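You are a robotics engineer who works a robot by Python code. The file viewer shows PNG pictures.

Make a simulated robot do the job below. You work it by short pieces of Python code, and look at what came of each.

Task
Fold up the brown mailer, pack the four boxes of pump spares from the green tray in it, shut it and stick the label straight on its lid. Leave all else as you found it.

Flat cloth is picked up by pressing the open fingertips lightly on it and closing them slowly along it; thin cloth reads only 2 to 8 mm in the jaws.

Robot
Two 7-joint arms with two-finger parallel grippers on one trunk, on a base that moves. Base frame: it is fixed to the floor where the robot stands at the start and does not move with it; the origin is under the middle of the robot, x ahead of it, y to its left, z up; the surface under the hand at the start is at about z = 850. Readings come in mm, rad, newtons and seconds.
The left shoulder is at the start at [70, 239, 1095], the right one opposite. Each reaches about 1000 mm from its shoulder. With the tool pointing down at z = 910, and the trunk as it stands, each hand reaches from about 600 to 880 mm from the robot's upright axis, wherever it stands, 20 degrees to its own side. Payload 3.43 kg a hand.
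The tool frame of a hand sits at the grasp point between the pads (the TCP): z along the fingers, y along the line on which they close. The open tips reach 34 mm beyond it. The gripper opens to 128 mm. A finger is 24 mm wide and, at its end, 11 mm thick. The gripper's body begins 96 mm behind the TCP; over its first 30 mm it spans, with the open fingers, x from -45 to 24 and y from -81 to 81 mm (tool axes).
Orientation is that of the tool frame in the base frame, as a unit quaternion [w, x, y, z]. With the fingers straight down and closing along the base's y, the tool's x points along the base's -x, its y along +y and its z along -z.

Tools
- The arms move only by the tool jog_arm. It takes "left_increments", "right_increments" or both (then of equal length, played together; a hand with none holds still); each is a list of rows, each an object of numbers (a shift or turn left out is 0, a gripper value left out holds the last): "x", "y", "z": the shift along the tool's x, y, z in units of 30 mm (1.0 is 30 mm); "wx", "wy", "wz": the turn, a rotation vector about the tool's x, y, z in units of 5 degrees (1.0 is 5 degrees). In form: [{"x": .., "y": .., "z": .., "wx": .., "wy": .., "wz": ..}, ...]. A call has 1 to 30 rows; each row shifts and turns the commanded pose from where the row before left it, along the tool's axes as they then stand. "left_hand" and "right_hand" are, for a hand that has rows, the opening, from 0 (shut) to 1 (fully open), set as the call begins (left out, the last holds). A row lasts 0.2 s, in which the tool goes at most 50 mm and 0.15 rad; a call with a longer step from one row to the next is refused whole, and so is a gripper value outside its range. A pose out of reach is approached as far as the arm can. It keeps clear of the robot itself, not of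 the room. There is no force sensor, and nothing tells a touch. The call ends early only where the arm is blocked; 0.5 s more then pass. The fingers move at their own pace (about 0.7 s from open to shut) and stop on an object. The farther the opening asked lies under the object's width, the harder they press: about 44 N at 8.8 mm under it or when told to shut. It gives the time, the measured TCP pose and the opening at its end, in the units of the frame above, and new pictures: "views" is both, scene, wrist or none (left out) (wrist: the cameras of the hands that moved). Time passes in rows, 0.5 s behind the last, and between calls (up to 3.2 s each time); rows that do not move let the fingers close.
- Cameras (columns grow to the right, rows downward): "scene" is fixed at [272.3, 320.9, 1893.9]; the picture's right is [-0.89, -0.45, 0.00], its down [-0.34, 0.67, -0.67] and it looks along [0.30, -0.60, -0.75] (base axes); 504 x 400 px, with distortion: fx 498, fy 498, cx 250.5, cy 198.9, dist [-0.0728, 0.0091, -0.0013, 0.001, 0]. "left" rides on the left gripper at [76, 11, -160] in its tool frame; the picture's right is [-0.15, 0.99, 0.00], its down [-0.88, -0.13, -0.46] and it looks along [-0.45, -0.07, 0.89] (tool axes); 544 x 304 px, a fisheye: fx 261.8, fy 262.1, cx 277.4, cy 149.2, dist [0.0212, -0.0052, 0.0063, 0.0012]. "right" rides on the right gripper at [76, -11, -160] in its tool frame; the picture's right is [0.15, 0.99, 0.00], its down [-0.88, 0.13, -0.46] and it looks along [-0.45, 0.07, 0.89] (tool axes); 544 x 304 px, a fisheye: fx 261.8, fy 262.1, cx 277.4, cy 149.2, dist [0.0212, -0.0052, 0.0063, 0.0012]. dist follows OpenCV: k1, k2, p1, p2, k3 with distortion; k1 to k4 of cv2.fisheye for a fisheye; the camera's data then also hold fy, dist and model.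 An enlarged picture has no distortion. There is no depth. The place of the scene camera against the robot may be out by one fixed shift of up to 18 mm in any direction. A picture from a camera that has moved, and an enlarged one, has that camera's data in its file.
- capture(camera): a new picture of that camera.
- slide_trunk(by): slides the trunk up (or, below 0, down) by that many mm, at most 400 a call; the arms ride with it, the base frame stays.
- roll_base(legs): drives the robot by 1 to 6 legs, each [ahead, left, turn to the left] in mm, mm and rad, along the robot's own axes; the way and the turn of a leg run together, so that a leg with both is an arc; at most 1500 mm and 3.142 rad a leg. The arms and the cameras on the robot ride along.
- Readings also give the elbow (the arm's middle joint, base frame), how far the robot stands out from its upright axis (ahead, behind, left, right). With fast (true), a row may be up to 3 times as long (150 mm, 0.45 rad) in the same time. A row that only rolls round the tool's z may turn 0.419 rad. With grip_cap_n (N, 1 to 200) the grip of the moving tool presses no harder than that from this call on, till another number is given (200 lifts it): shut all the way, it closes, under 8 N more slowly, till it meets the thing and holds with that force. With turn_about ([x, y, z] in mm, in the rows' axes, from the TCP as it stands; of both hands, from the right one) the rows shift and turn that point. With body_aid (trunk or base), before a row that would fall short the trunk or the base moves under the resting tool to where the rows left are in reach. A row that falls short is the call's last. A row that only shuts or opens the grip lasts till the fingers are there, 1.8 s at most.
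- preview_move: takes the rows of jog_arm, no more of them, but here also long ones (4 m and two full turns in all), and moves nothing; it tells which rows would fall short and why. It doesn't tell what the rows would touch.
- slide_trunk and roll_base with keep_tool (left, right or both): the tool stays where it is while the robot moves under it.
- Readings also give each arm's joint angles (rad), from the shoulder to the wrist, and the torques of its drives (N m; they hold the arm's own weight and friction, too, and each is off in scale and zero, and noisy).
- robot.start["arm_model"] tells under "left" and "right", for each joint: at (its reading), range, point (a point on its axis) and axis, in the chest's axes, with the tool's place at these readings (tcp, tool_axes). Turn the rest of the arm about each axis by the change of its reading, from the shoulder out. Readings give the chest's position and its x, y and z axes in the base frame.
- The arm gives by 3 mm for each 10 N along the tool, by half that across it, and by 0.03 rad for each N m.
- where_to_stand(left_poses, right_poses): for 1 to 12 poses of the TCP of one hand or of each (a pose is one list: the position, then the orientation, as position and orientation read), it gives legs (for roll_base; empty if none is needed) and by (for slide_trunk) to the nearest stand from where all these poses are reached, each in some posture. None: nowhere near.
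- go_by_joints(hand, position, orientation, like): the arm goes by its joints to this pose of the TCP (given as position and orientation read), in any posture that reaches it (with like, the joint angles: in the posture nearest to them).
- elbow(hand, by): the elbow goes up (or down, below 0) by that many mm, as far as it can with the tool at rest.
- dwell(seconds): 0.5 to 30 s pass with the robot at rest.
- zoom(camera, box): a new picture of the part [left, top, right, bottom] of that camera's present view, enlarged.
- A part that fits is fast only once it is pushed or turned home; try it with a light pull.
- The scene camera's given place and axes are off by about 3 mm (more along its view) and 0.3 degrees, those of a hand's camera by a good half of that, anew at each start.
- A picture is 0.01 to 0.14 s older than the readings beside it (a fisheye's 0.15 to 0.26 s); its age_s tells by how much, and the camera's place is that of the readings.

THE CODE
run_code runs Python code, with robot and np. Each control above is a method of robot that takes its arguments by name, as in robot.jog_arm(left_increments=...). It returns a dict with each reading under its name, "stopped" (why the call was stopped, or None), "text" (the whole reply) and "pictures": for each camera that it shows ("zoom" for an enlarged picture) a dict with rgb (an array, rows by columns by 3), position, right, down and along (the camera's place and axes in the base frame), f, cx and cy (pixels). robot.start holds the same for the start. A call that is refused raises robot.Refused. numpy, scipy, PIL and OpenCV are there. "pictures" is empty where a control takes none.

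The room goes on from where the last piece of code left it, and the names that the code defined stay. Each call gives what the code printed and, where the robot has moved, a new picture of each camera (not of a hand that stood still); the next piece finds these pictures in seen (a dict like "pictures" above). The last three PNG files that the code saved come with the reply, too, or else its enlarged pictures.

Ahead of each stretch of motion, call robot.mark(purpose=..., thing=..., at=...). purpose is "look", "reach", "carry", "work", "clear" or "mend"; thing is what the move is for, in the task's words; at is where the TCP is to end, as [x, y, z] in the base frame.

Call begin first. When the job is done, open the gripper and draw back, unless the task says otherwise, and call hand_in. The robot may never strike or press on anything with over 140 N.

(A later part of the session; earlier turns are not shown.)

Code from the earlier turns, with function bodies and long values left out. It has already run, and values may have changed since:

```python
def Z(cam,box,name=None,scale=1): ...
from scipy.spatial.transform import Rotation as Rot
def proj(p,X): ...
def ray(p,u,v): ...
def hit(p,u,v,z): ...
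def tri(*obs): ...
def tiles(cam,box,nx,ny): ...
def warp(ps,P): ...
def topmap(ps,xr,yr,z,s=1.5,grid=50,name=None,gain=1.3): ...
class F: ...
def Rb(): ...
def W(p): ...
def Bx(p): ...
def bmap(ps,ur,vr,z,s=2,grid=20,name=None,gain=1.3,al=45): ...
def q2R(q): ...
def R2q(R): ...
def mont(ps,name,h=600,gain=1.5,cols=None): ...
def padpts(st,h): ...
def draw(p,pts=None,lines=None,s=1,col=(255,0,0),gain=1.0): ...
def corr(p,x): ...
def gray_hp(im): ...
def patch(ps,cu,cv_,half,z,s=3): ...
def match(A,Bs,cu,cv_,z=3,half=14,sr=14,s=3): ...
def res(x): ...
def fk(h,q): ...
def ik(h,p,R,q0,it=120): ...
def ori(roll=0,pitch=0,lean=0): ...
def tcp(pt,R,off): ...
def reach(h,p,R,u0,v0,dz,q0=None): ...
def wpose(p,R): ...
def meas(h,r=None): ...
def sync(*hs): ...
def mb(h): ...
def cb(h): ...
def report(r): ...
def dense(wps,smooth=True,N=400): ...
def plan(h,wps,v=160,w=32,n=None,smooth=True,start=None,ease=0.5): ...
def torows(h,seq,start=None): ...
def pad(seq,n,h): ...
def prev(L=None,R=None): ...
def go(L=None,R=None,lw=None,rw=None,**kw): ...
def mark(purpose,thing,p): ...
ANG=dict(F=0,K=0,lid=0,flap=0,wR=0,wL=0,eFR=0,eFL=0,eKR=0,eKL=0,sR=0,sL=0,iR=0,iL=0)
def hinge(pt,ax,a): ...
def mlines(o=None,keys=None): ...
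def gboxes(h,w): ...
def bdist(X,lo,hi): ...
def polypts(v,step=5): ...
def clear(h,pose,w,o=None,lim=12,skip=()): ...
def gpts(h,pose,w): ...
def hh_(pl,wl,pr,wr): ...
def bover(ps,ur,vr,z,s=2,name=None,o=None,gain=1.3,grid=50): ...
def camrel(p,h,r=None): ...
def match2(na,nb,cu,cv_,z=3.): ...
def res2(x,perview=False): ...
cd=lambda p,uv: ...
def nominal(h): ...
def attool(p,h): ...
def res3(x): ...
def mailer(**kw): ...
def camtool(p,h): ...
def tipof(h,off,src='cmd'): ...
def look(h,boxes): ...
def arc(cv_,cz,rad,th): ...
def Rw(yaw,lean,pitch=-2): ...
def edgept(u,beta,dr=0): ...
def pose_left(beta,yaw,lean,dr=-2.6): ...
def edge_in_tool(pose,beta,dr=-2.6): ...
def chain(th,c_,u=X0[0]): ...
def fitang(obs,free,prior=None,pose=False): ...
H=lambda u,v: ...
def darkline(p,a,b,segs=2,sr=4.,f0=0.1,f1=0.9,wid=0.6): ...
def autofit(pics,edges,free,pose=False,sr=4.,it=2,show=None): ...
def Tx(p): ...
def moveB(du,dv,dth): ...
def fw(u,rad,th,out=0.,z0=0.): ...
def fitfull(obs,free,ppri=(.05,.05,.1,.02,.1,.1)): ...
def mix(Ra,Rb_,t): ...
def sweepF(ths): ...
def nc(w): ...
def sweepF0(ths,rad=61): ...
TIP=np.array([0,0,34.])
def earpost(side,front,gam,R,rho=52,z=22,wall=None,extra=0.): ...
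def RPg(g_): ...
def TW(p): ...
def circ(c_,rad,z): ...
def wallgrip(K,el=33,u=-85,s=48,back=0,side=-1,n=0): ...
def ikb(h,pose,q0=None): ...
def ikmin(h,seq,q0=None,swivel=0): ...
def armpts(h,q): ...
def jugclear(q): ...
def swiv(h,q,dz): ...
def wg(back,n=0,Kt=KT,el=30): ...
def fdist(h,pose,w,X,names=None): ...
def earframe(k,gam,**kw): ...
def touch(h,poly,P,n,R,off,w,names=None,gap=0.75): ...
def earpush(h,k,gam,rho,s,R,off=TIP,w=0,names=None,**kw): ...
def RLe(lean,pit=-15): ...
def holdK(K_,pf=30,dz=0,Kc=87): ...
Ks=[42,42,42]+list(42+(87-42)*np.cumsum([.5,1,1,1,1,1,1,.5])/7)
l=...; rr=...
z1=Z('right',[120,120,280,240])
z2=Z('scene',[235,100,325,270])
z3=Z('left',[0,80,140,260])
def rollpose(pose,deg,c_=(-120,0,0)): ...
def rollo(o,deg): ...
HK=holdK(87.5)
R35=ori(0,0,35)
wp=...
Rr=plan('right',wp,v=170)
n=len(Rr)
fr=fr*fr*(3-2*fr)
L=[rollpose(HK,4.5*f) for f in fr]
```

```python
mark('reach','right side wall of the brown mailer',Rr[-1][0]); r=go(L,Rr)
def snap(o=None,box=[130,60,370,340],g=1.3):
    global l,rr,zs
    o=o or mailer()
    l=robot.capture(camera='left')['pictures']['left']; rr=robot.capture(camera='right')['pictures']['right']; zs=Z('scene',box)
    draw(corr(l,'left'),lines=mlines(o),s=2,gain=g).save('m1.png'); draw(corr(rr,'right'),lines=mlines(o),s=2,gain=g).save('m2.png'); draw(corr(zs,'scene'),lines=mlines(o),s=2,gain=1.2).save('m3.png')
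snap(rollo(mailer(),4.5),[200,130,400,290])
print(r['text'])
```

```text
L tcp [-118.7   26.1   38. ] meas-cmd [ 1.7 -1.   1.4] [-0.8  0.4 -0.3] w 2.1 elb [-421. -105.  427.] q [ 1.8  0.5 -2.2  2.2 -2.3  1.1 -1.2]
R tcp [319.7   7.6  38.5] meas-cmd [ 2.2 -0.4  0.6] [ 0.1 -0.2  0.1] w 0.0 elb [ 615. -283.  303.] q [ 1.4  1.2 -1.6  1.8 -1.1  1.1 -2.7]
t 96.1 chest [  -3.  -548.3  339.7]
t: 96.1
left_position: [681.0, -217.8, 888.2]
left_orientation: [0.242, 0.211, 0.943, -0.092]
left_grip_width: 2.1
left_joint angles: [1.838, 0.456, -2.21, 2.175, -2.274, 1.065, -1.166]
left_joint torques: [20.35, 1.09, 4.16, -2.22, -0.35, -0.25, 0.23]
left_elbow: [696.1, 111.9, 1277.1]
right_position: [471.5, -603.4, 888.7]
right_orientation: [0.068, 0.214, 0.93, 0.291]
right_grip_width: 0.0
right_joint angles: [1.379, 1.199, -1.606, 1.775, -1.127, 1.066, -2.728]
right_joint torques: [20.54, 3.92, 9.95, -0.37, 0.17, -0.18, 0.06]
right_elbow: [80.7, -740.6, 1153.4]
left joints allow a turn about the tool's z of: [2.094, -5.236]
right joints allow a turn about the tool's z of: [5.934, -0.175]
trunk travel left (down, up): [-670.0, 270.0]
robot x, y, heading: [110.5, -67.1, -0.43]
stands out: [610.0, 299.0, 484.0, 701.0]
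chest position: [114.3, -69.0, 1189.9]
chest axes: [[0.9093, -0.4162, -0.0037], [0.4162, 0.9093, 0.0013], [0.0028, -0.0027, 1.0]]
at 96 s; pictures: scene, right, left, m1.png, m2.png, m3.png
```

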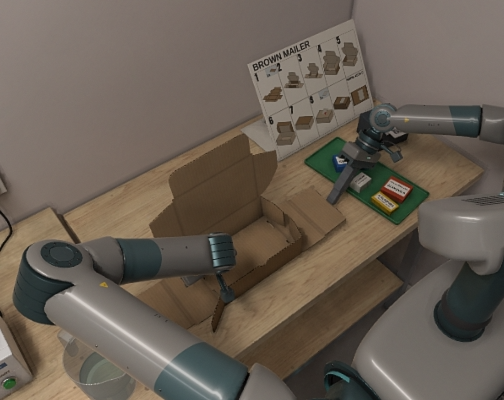

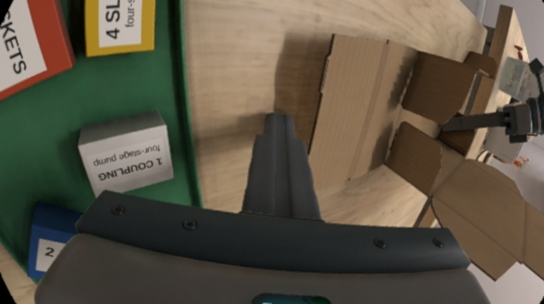

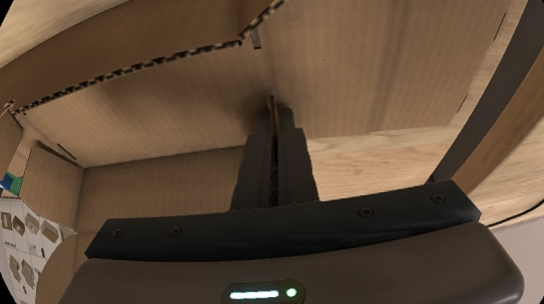

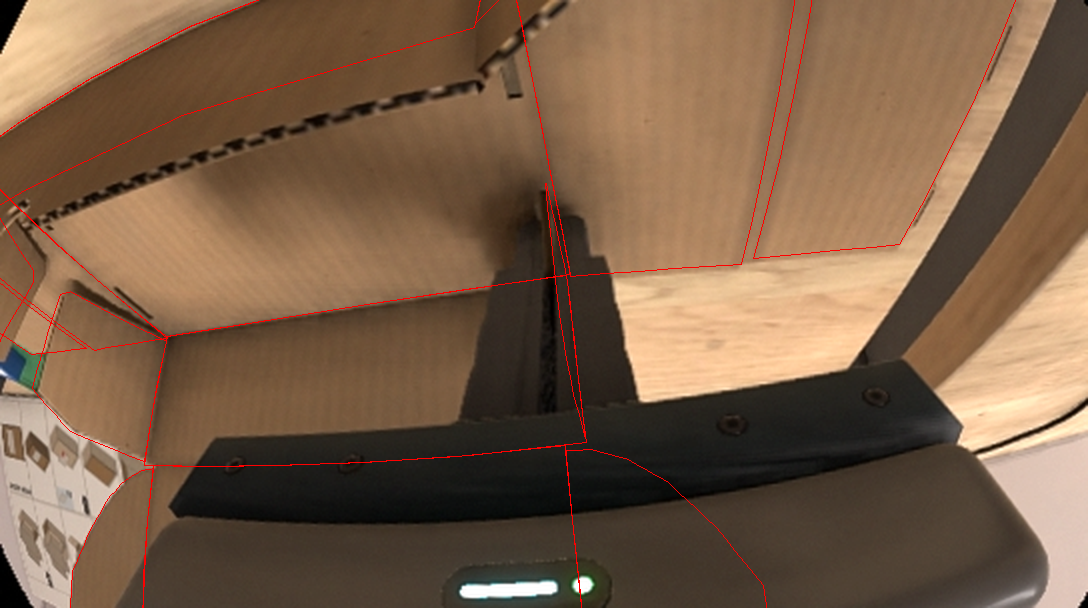

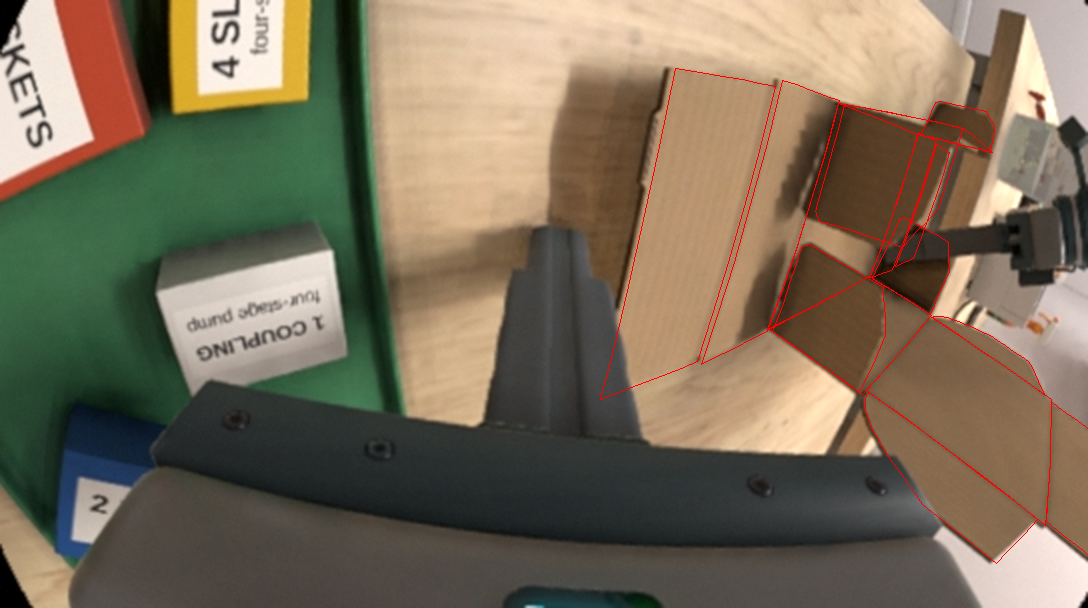

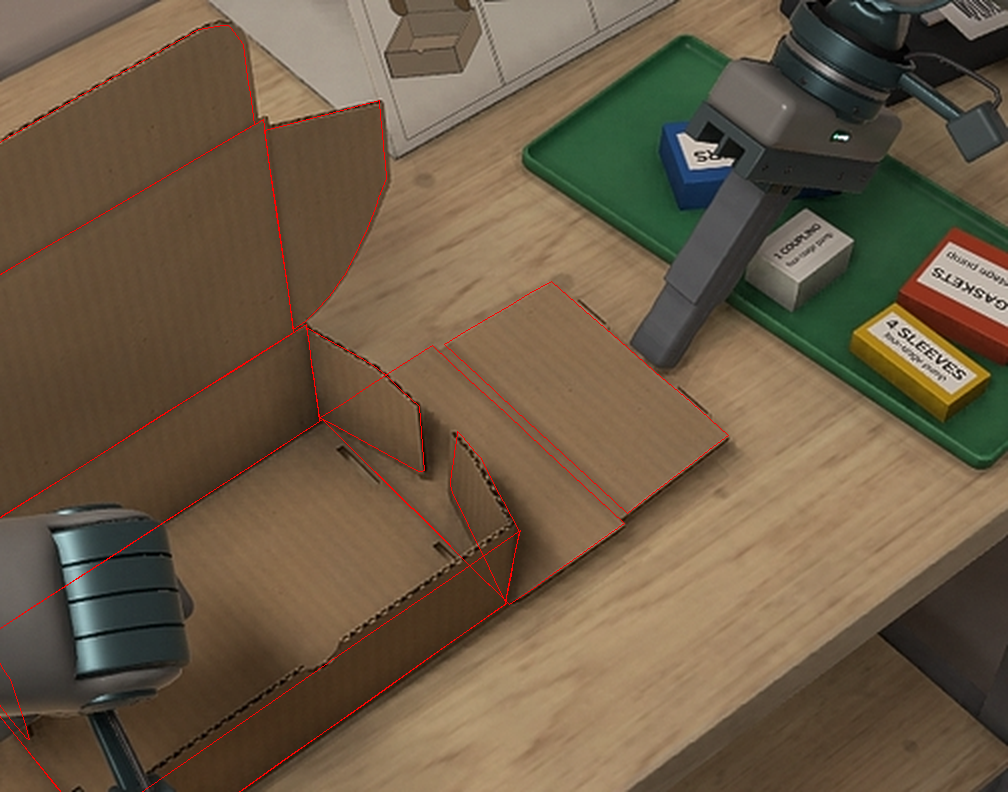

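```python
Rtray1=rr; Rtray1z=[Z('right',b) for b in ([0,0,130,130],[60,0,190,130],[60,90,190,220],[0,170,130,300])]
ANG['F']=86
def cornerpose(u,z,lean,w=0,v=8,pitch=0):
    R=ori(0,pitch,lean); return tcp([u,v,z],R,[0,w/2+11,34]),R
print(ori(0,0,35)@[0,11,34])
wp=[cornerpose(268,14.5,35),cornerpose(266,33,35),cornerpose(251,58,35),cornerpose(216,82,35),cornerpose(178,100,35)]
Ra=plan('right',wp[:1],v=70,ease=0.3); Rb_=plan('right',wp[1:],v=95,start=wp[0]); Rr=Ra+Rb_; n=len(Rr); print(len(Ra),n)
HKp=(HK[0]+[0,0,-6],HK[1])
fr=np.clip((np.arange(n)-len(Ra))/3.,0,1); pz=np.clip((np.arange(n)-len(Ra)-2)/2.,0,1)
L=[(rollpose(HK,4.5*(1-f))[0]+[0,0,-6*p_],rollpose(HK,4.5*(1-f))[1]) for f,p_ in zip(fr,pz)]
for i in range(n): print((Rr[i][0]+Rr[i][1]@[0,11,34]).round(),round(fr[i],2),pz[i])
if prev(L,Rr):
    mark('work','right side wall of the brown mailer',Rr[-1][0]); r=go(L,Rr); snap(mailer(sR=48,iR=28),[200,130,400,290])
```

```text
[-28.5   0.  -21.5]
3 11
[282.   8.  16.] 0.0 0.0
[275.   8.  15.] 0.0 0.0
[268.   8.  15.] 0.0 0.0
[267.   8.  24.] 0.0 0.0
[263.   8.  42.] 0.33 0.0
[251.   8.  57.] 0.67 0.0
[237.   8.  70.] 1.0 0.5
[221.   8.  79.] 1.0 1.0
[204.   8.  88.] 1.0 1.0
[187.   8.  96.] 1.0 1.0
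[178.   8. 100.] 1.0 1.0
preview: every row is in reach
L tcp [-117.8   27.    37.8] meas-cmd [-0.2 -0.1  7.3] [-0.7  0.  -0.1] w 2.1 elb [-400. -103.  430.] q [ 1.9  0.4 -2.2  2.2 -2.2  1.1 -1.2]
R tcp [207.1   8.1 121.1] meas-cmd [ 0.6  0.1 -0.4] [ 0.3 -0.  -0. ] w 0.0 elb [ 584. -231.  330.] q [ 1.5  1.1 -1.6  1.9 -1.2  1.1 -2.4]
t 99.3 chest [  -1.5 -548.6  333.7]
at 99 s; pictures: scene, right, left, m1.png, m2.png, m3.png
```

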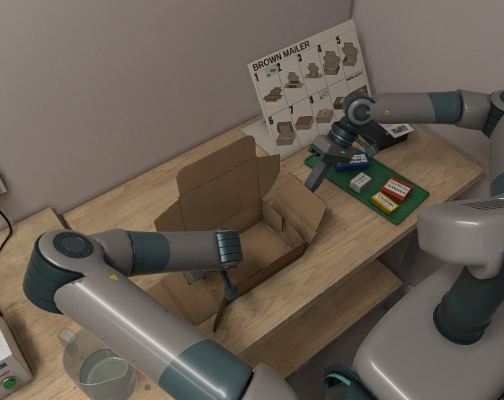

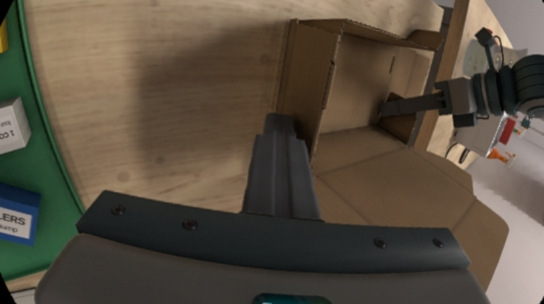

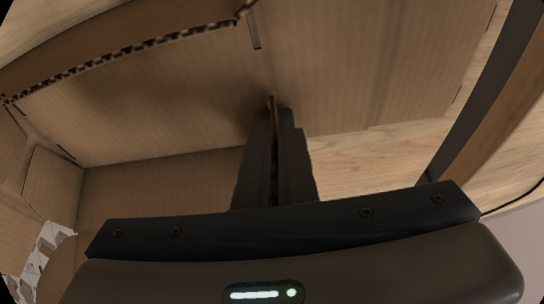

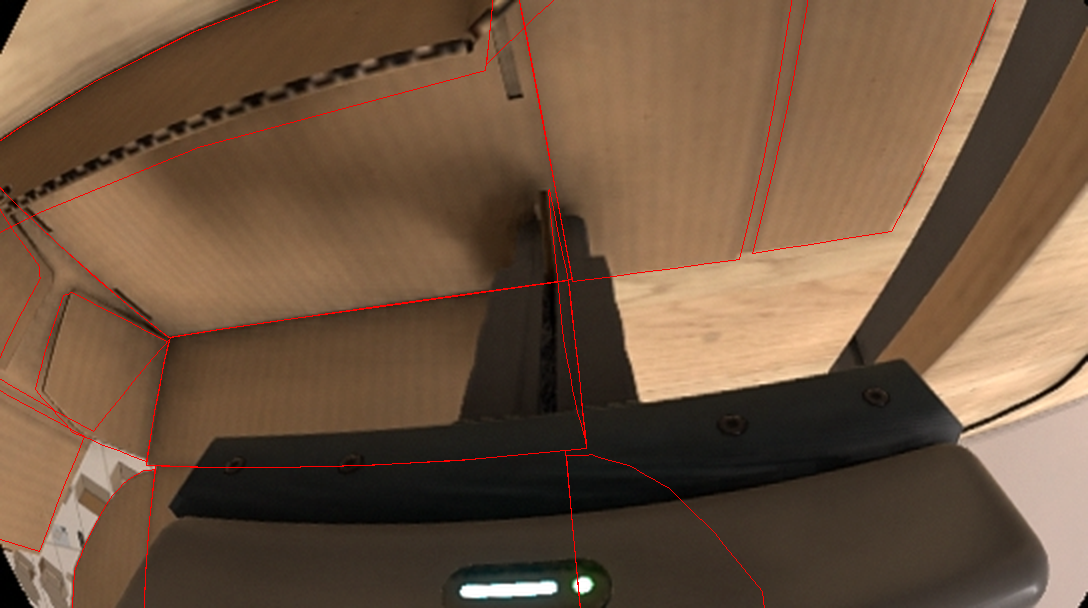

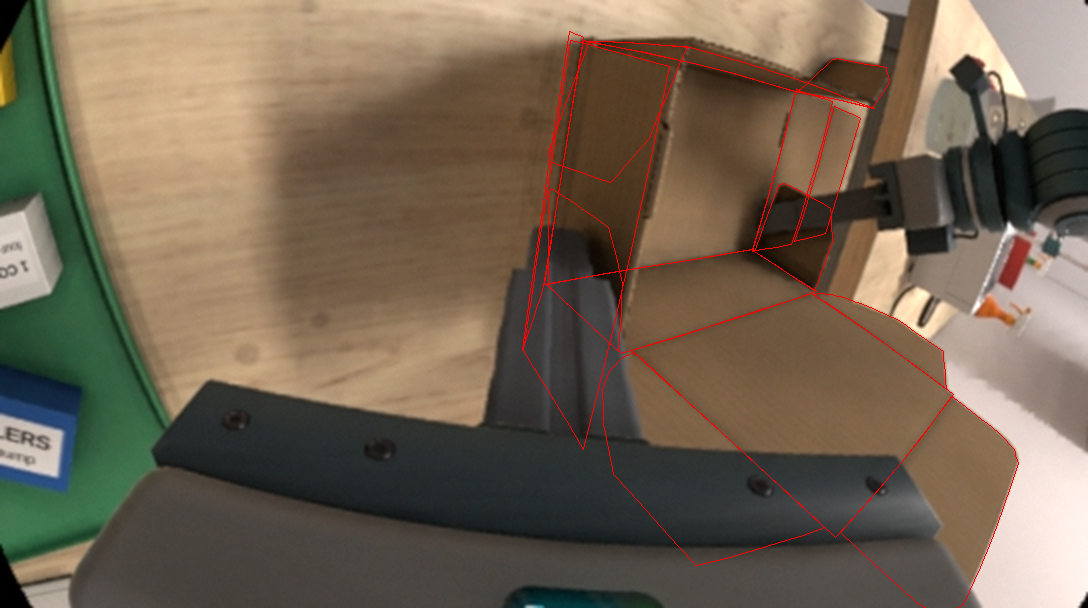

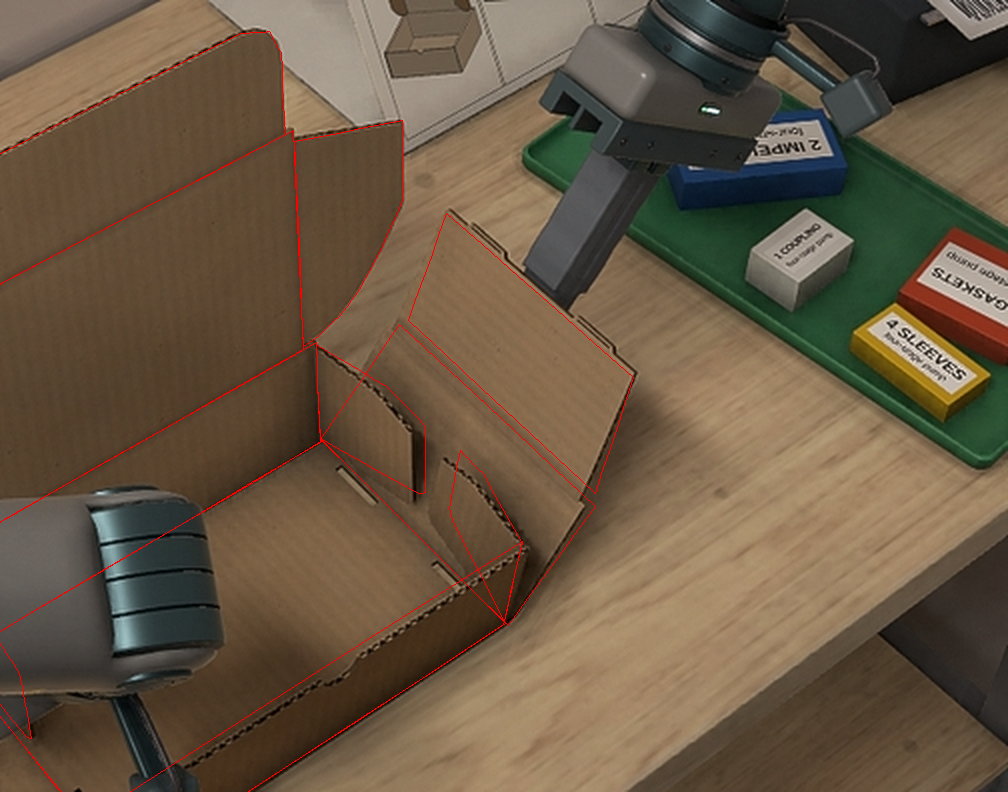

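```python
ANG['F']=83.5
def Apose(u,z,lean,w=50,v=8,pitch=0,side=1):
    R=ori(0,pitch,lean*side); return tcp([u*side,v,z],R,[0,-w/2*side,34]),R
wp=[Apose(172,88,35),Apose(141,82,35),Apose(126,68,33),Apose(122.5,54,24)]
Rr=plan('right',wp,v=75,w=25)
for p in Rr: print('A',(p[0]+p[1]@[0,-25,34]).round(),'B',(p[0]+p[1]@[0,25,34]).round(),'corner',(p[0]+p[1]@[0,36,34]).round(),clear('right',p,50,mailer(sR=90,iR=90,eFR=90,eKR=90),skip=('iR',),lim=8),hh_(cb('left'),2,p,50))
if prev(None,Rr):
    mark('work','right inner wall of the brown mailer',Rr[-1][0]); r=go(None,Rr,rw=50); ANG.update(sR=88,iR=97,eFR=90,eKR=90); snap(None,[200,130,400,290])
```

```text
A [201.   8.  82.] B [160.   8. 111.] corner [151.   8. 117.] [] 202.5
A [187.   8.  86.] B [146.   8. 115.] corner [137.   8. 121.] [] 188.4
A [172.   8.  88.] B [131.   8. 117.] corner [122.   8. 123.] [] 173.8
A [158.   8.  87.] B [117.   8. 115.] corner [108.   8. 121.] [] 159.2
A [143.   8.  83.] B [102.   8. 111.] corner [ 93.   8. 118.] [] 145.1
A [132.   8.  75.] B [ 90.   8. 103.] corner [ 81.   8. 109.] [] 133.5
A [125.   8.  65.] B [82.  8. 91.] corner [73.  8. 97.] [('eKR', 'f-0', 7.1), ('sR', 'f-0', 5.4)] 126.5
A [123.   8.  58.] B [78.  8. 80.] corner [68.  8. 85.] [('eKR', 'f-0', 4.9), ('sR', 'f-0', 3.2)] 124.3
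A [122.   8.  54.] B [77.  8. 74.] corner [67.  8. 79.] [('eKR', 'f-0', 4.7), ('eFR', 'f-0', 7.8), ('sR', 'f-0', 3.0)] 124.5
preview: every row is in reach
L tcp [-117.9   27.    37.8] meas-cmd [-0.3 -0.1  7.3] [-0.6  0.  -0.1] w 2.1 elb [-400. -103.  430.] q [ 1.9  0.4 -2.2  2.2 -2.2  1.1 -1.2]
R tcp [113.7   9.6  94.3] meas-cmd [ 0.2  1.6 -0.9] [ 0.4  0.2 -0.2] w 50.5 elb [ 510. -148.  346.] q [ 1.6  0.8 -1.7  2.  -1.4  1.1 -2. ]
t 101.6 chest [  -3.5 -548.   334.4]
at 102 s; pictures: scene, right, m1.png, m2.png, m3.png
```

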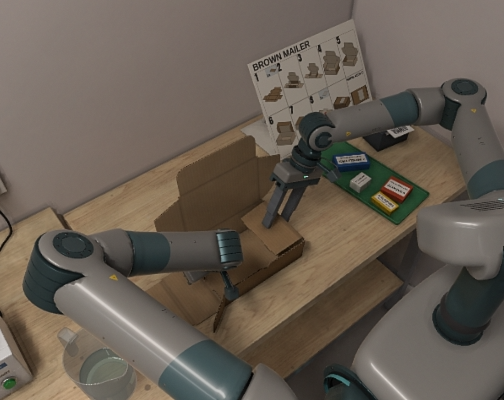

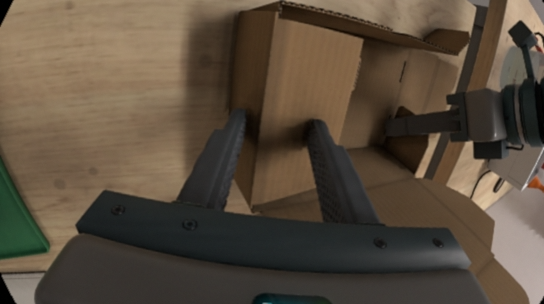

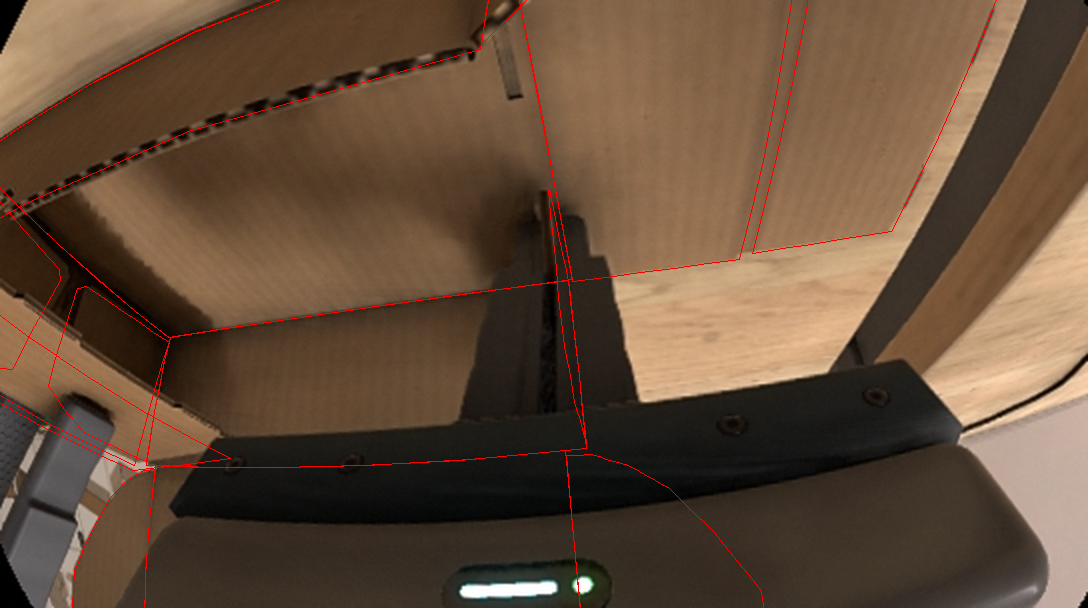

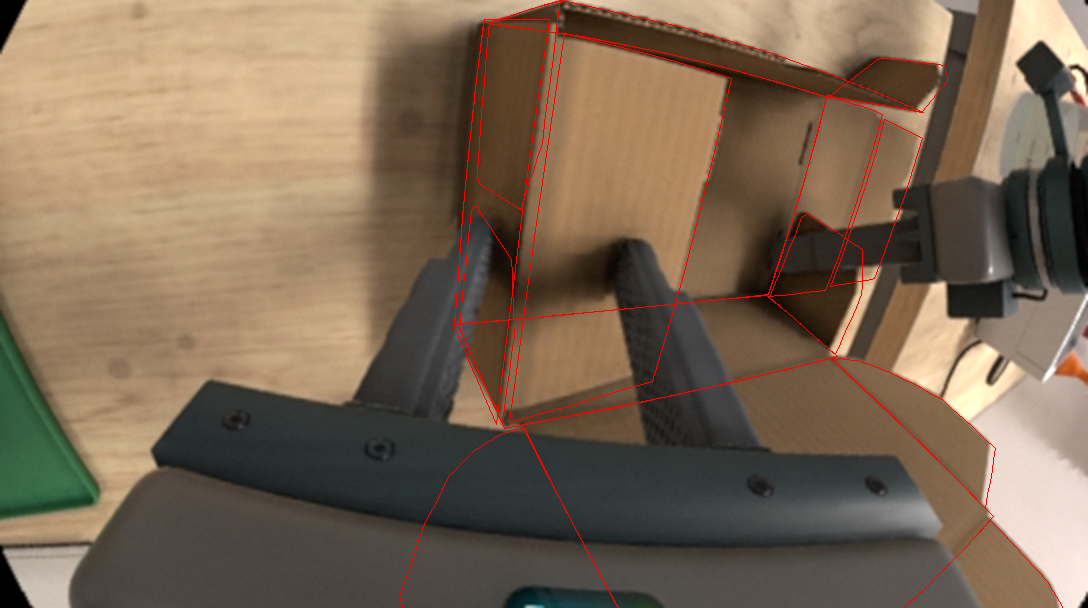

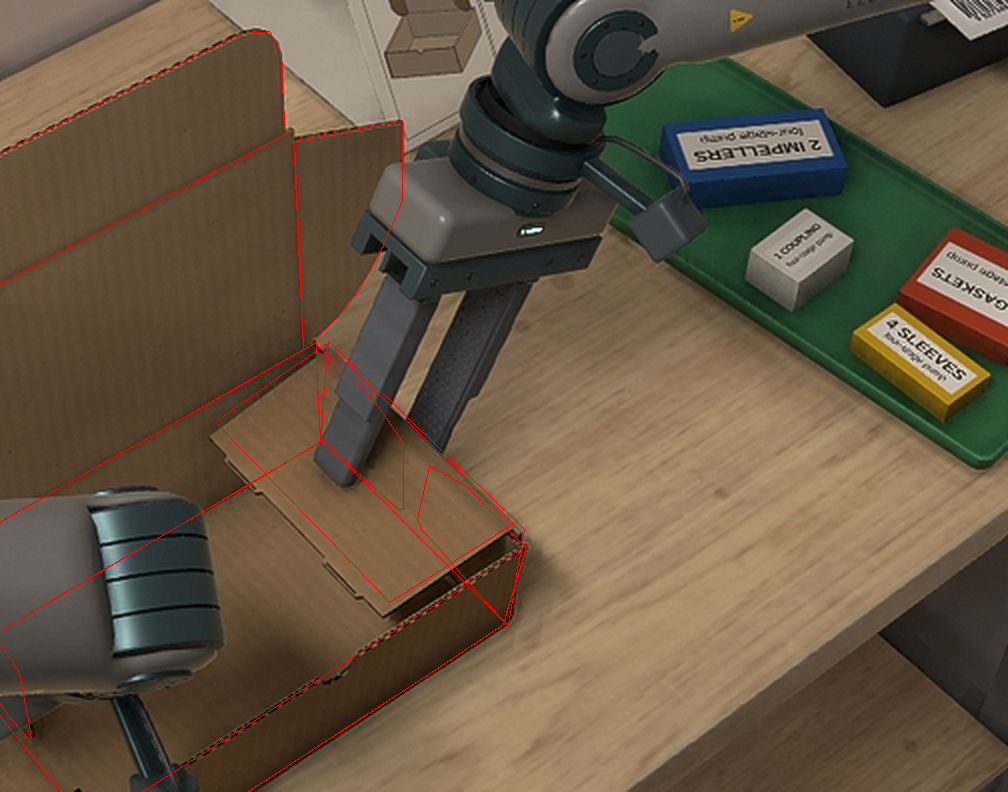

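```python
z1=Z('scene',[280,220,320,260]); draw(corr(z1,'scene'),lines=[],s=2,gain=1.5).save('m1.png')
z2=Z('right',[230,0,330,70]); draw(corr(z2,'right'),lines=[],s=2,gain=1.6).save('m2.png')
z3=Z('left',[0,85,130,245]); draw(corr(z3,'left'),lines=[],s=2,gain=2.4).save('m3.png')
Stray=Z('scene',[300,125,440,230])
```

```text
at 102 s; pictures: m1.png, m2.png, m3.png
```

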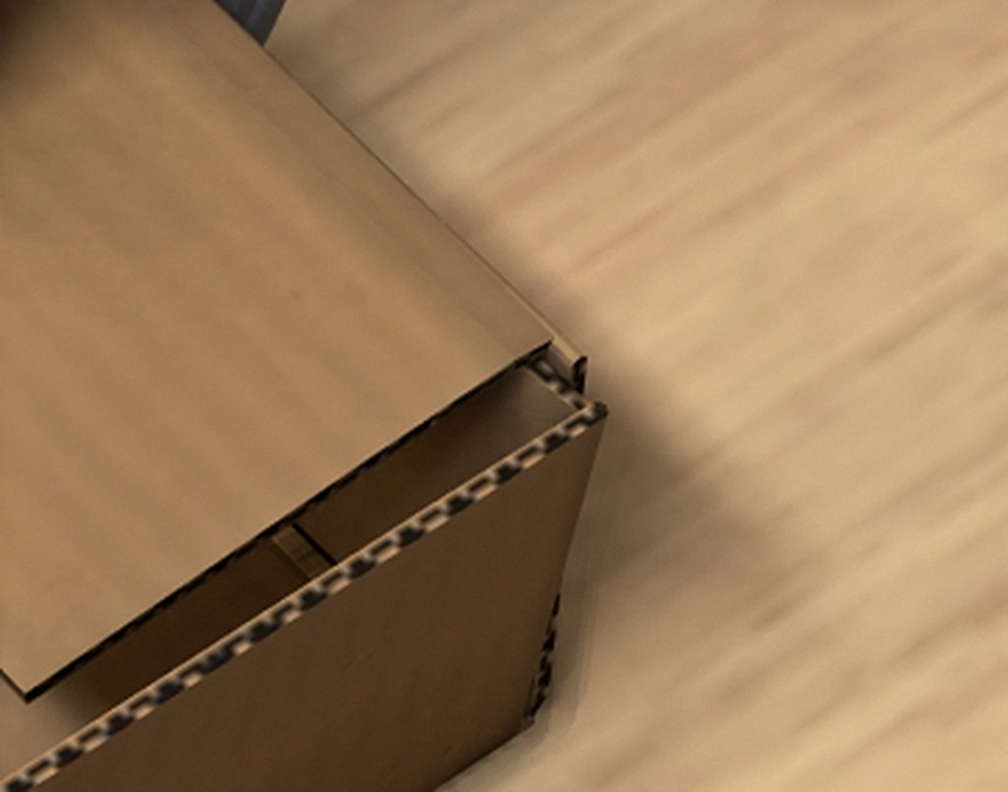

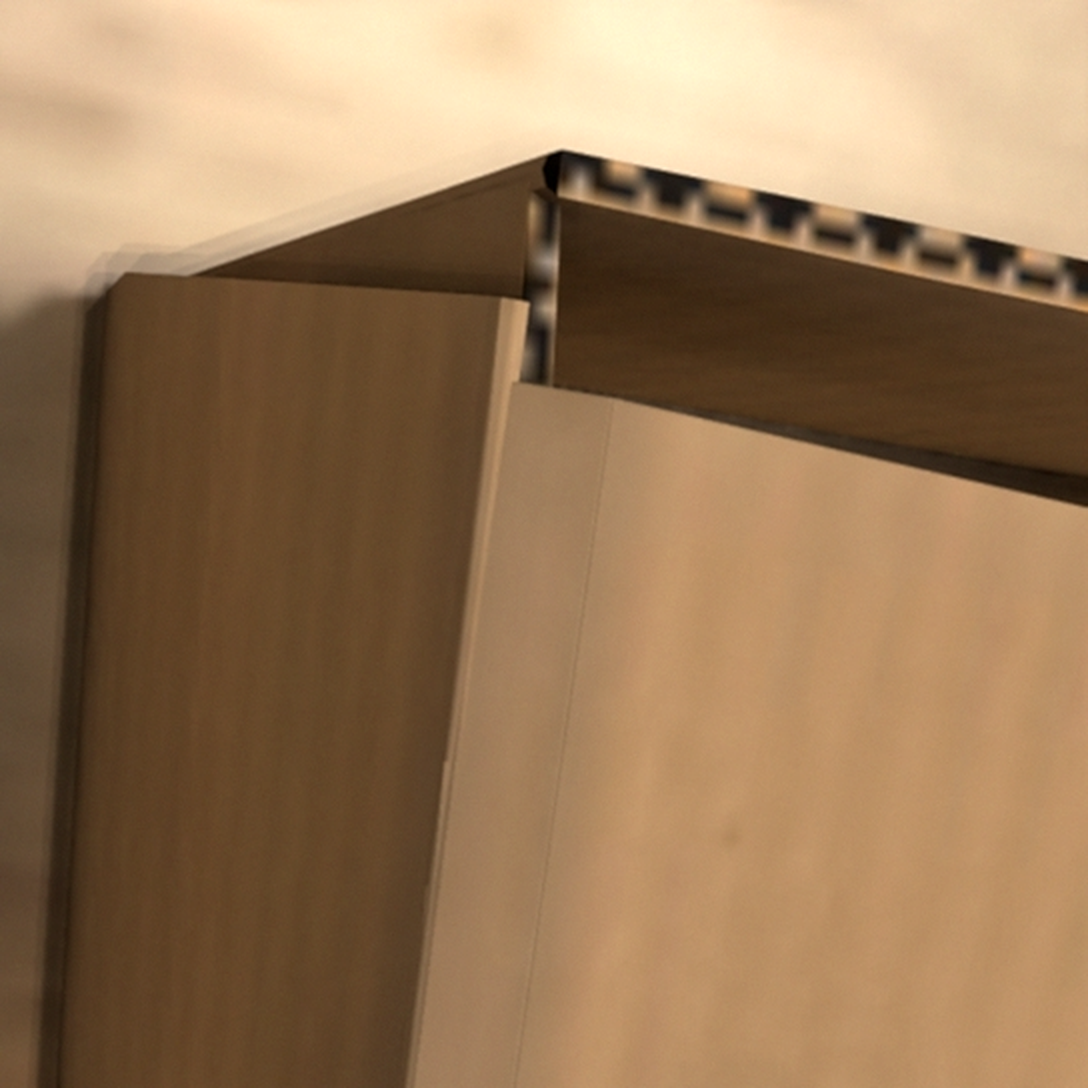

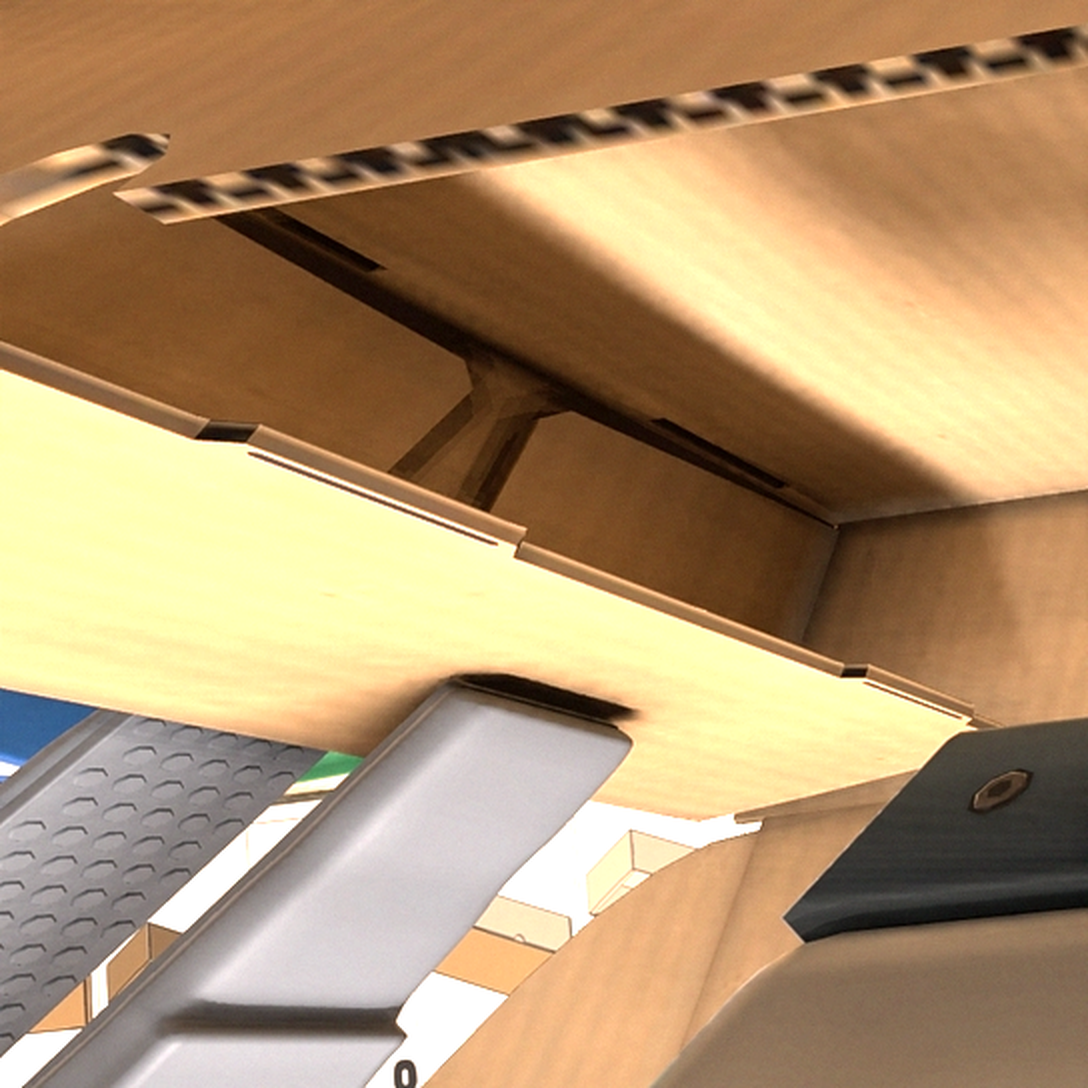

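```python
wp=[Apose(123,40,12),Apose(130,28,0)]
Rr=plan('right',wp,v=60,w=25)
R0_=ori(0,0,0); P2=(tcp([117,8,26],R0_,TIP),R0_)
R2=plan('right',[P2],v=30,start=wp[-1],n=3)
for p in Rr: print('A',(p[0]+p[1]@[0,-25,34]).round(),'B',(p[0]+p[1]@[0,25,34]).round(),clear('right',p,50,mailer(sR=90,iR=150),skip=('iR',),lim=8))
if prev(None,Rr+R2):
    mark('work','right inner wall of the brown mailer',P2[0]); r=go(None,Rr); r=go(None,R2,rw=31); ANG.update(sR=82,iR=160); snap(None,[200,130,400,290])
    z3=Z('left',[0,85,130,245]); draw(corr(z3,'left'),lines=[],s=2,gain=1.8).save('m1.png')
```

```text
A [122.   8.  51.] B [75.  8. 69.] [('eKR', 'f-0', 4.1), ('eFR', 'f-0', 7.2), ('sR', 'f-0', 2.4)]
A [122.   8.  45.] B [74.  8. 60.] [('eKR', 'f-0', 3.8), ('eFR', 'f-0', 6.6), ('sR', 'f-0', 2.0)]
A [123.   8.  40.] B [74.  8. 50.] [('eKR', 'f-0', 5.2), ('eFR', 'f-0', 7.1), ('sR', 'f-0', 3.5)]
A [126.   8.  35.] B [76.  8. 41.] [('eKR', 'f-0', 8.0), ('sR', 'f-0', 6.3)]
A [129.   8.  30.] B [79.  8. 32.] []
A [130.   8.  28.] B [80.  8. 28.] []
preview: every row is in reach
L tcp [-117.9   27.    37.7] meas-cmd [-0.3 -0.1  7.2] [-0.5 -0.  -0.1] w 2.1 elb [-400. -103.  430.] q [ 1.9  0.4 -2.2  2.2 -2.2  1.1 -1.2]
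R tcp [104.9   8.8  61.7] meas-cmd [-0.1  0.8 -0.3] [ 0.4  0.1 -0. ] w 50.0 elb [422. -95. 375.] q [ 1.7  0.6 -1.8  1.9 -1.5  1.3 -1.8]
t 103.3 chest [  -4.9 -549.   333.1]
L tcp [-117.9   27.    37.7] meas-cmd [-0.3 -0.1  7.2] [-0.5 -0.  -0.1] w 2.1 elb [-400. -103.  430.] q [ 1.9  0.4 -2.2  2.2 -2.2  1.1 -1.2]
R tcp [115.3  10.   58.9] meas-cmd [-1.7  2.  -1.1] [0.  0.  0.1] w 31.0 elb [428. -96. 374.] q [ 1.7  0.6 -1.8  1.9 -1.5  1.3 -1.8]
t 104.5 chest [  -5.  -548.9  333.1]
at 105 s; pictures: scene, right, m2.png, m3.png, m1.png
```

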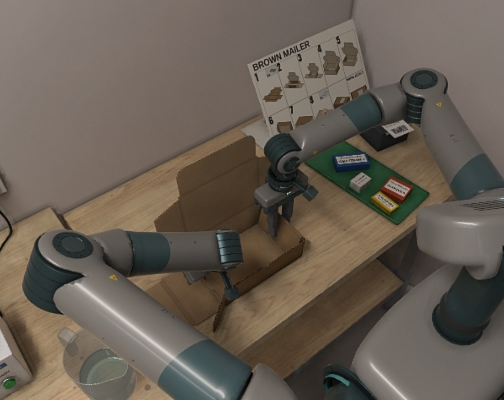

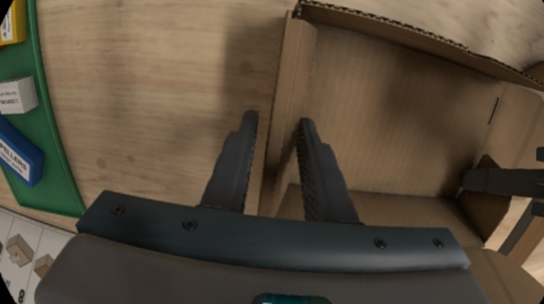

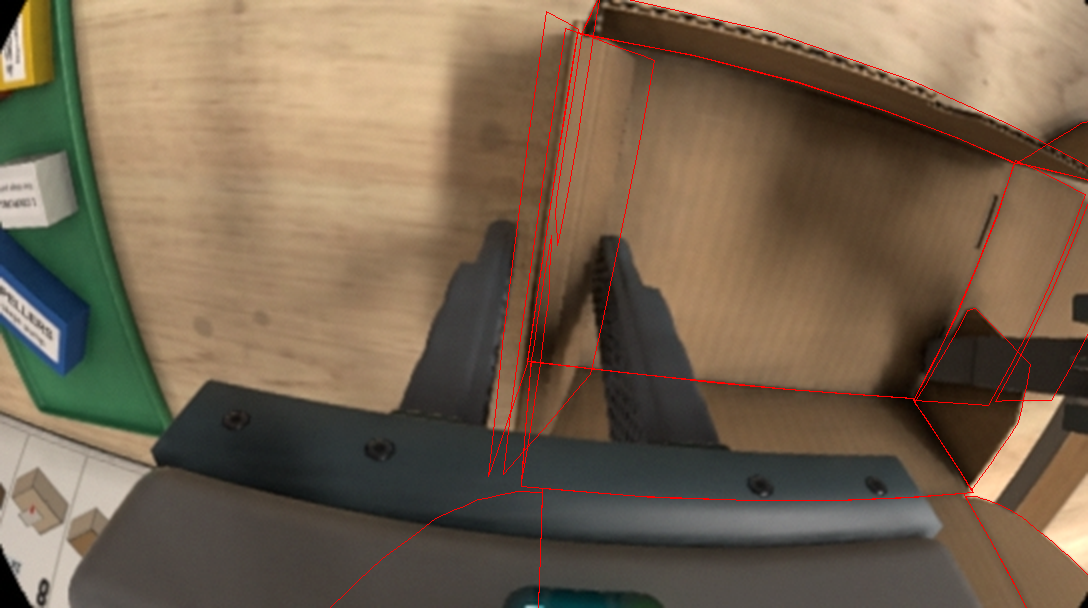

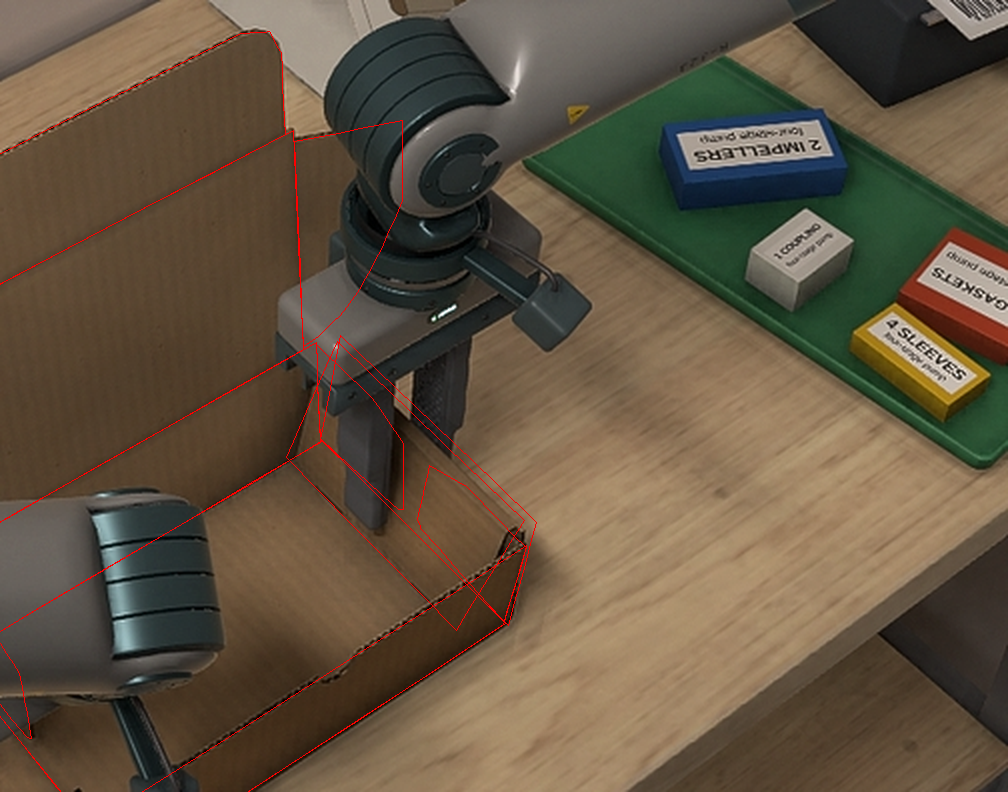

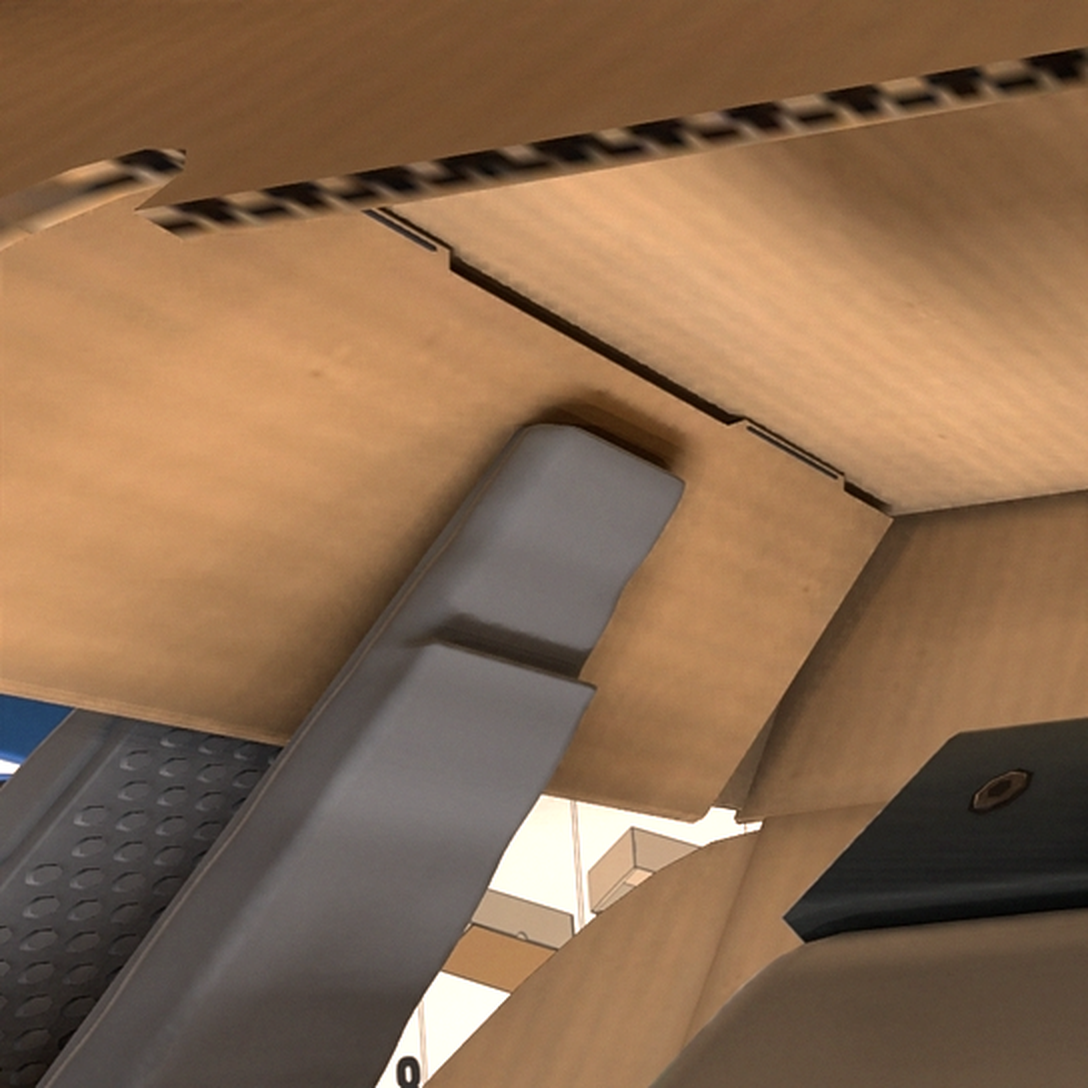

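```python
P3=(tcp([118,8,26],R0_,TIP),R0_)
mark('work','right inner wall of the brown mailer',P3[0]); r=go(None,[P3]*3,rw=0,grip_cap_n=30); print(r['text'][:300])
ANG.update(sR=90,iR=180); snap(None,[200,130,400,290])
z3=Z('left',[0,85,130,245]); draw(corr(z3,'left'),lines=[],s=2,gain=1.8).save('m1.png')
```

```text
L tcp [-116.7   28.1   37.8] meas-cmd [0.9 1.  7.3] [-0.5 -0.  -0.1] w 2.1 elb [-400. -100.  431.] q [ 1.9  0.4 -2.2  2.2 -2.2  1.1 -1.2]
R tcp [118.8   9.4  60.4] meas-cmd [0.8 1.4 0.4] [ 0.2 -0.1 -0. ] w 8.9 elb [431. -99. 374.] q [ 1.7  0.6 -1.8  1.9 -1.5  1.3 -1.8]
t 106.2 chest [  -4.4 -549.3  333.1]
t: 106.2
left_position: [681.9, -220.5, 888.0]
left_orientation: [0.252, 0.219, 0.941, -0.059]
left_grip_width: 2.1
left_joint angles: [1.859, 0.403, -2.213, 2.164, -2.224, 1.121, -1.18]
left_joint torques: [16.48, 0.67, 0.4, -3.23, 0.53, -0.44, 0.08]
left_elbow: [691.3, 89.9, 1281.0]
right_position
at 106 s; pictures: scene, right, m2.png, m3.png, m1.png
```

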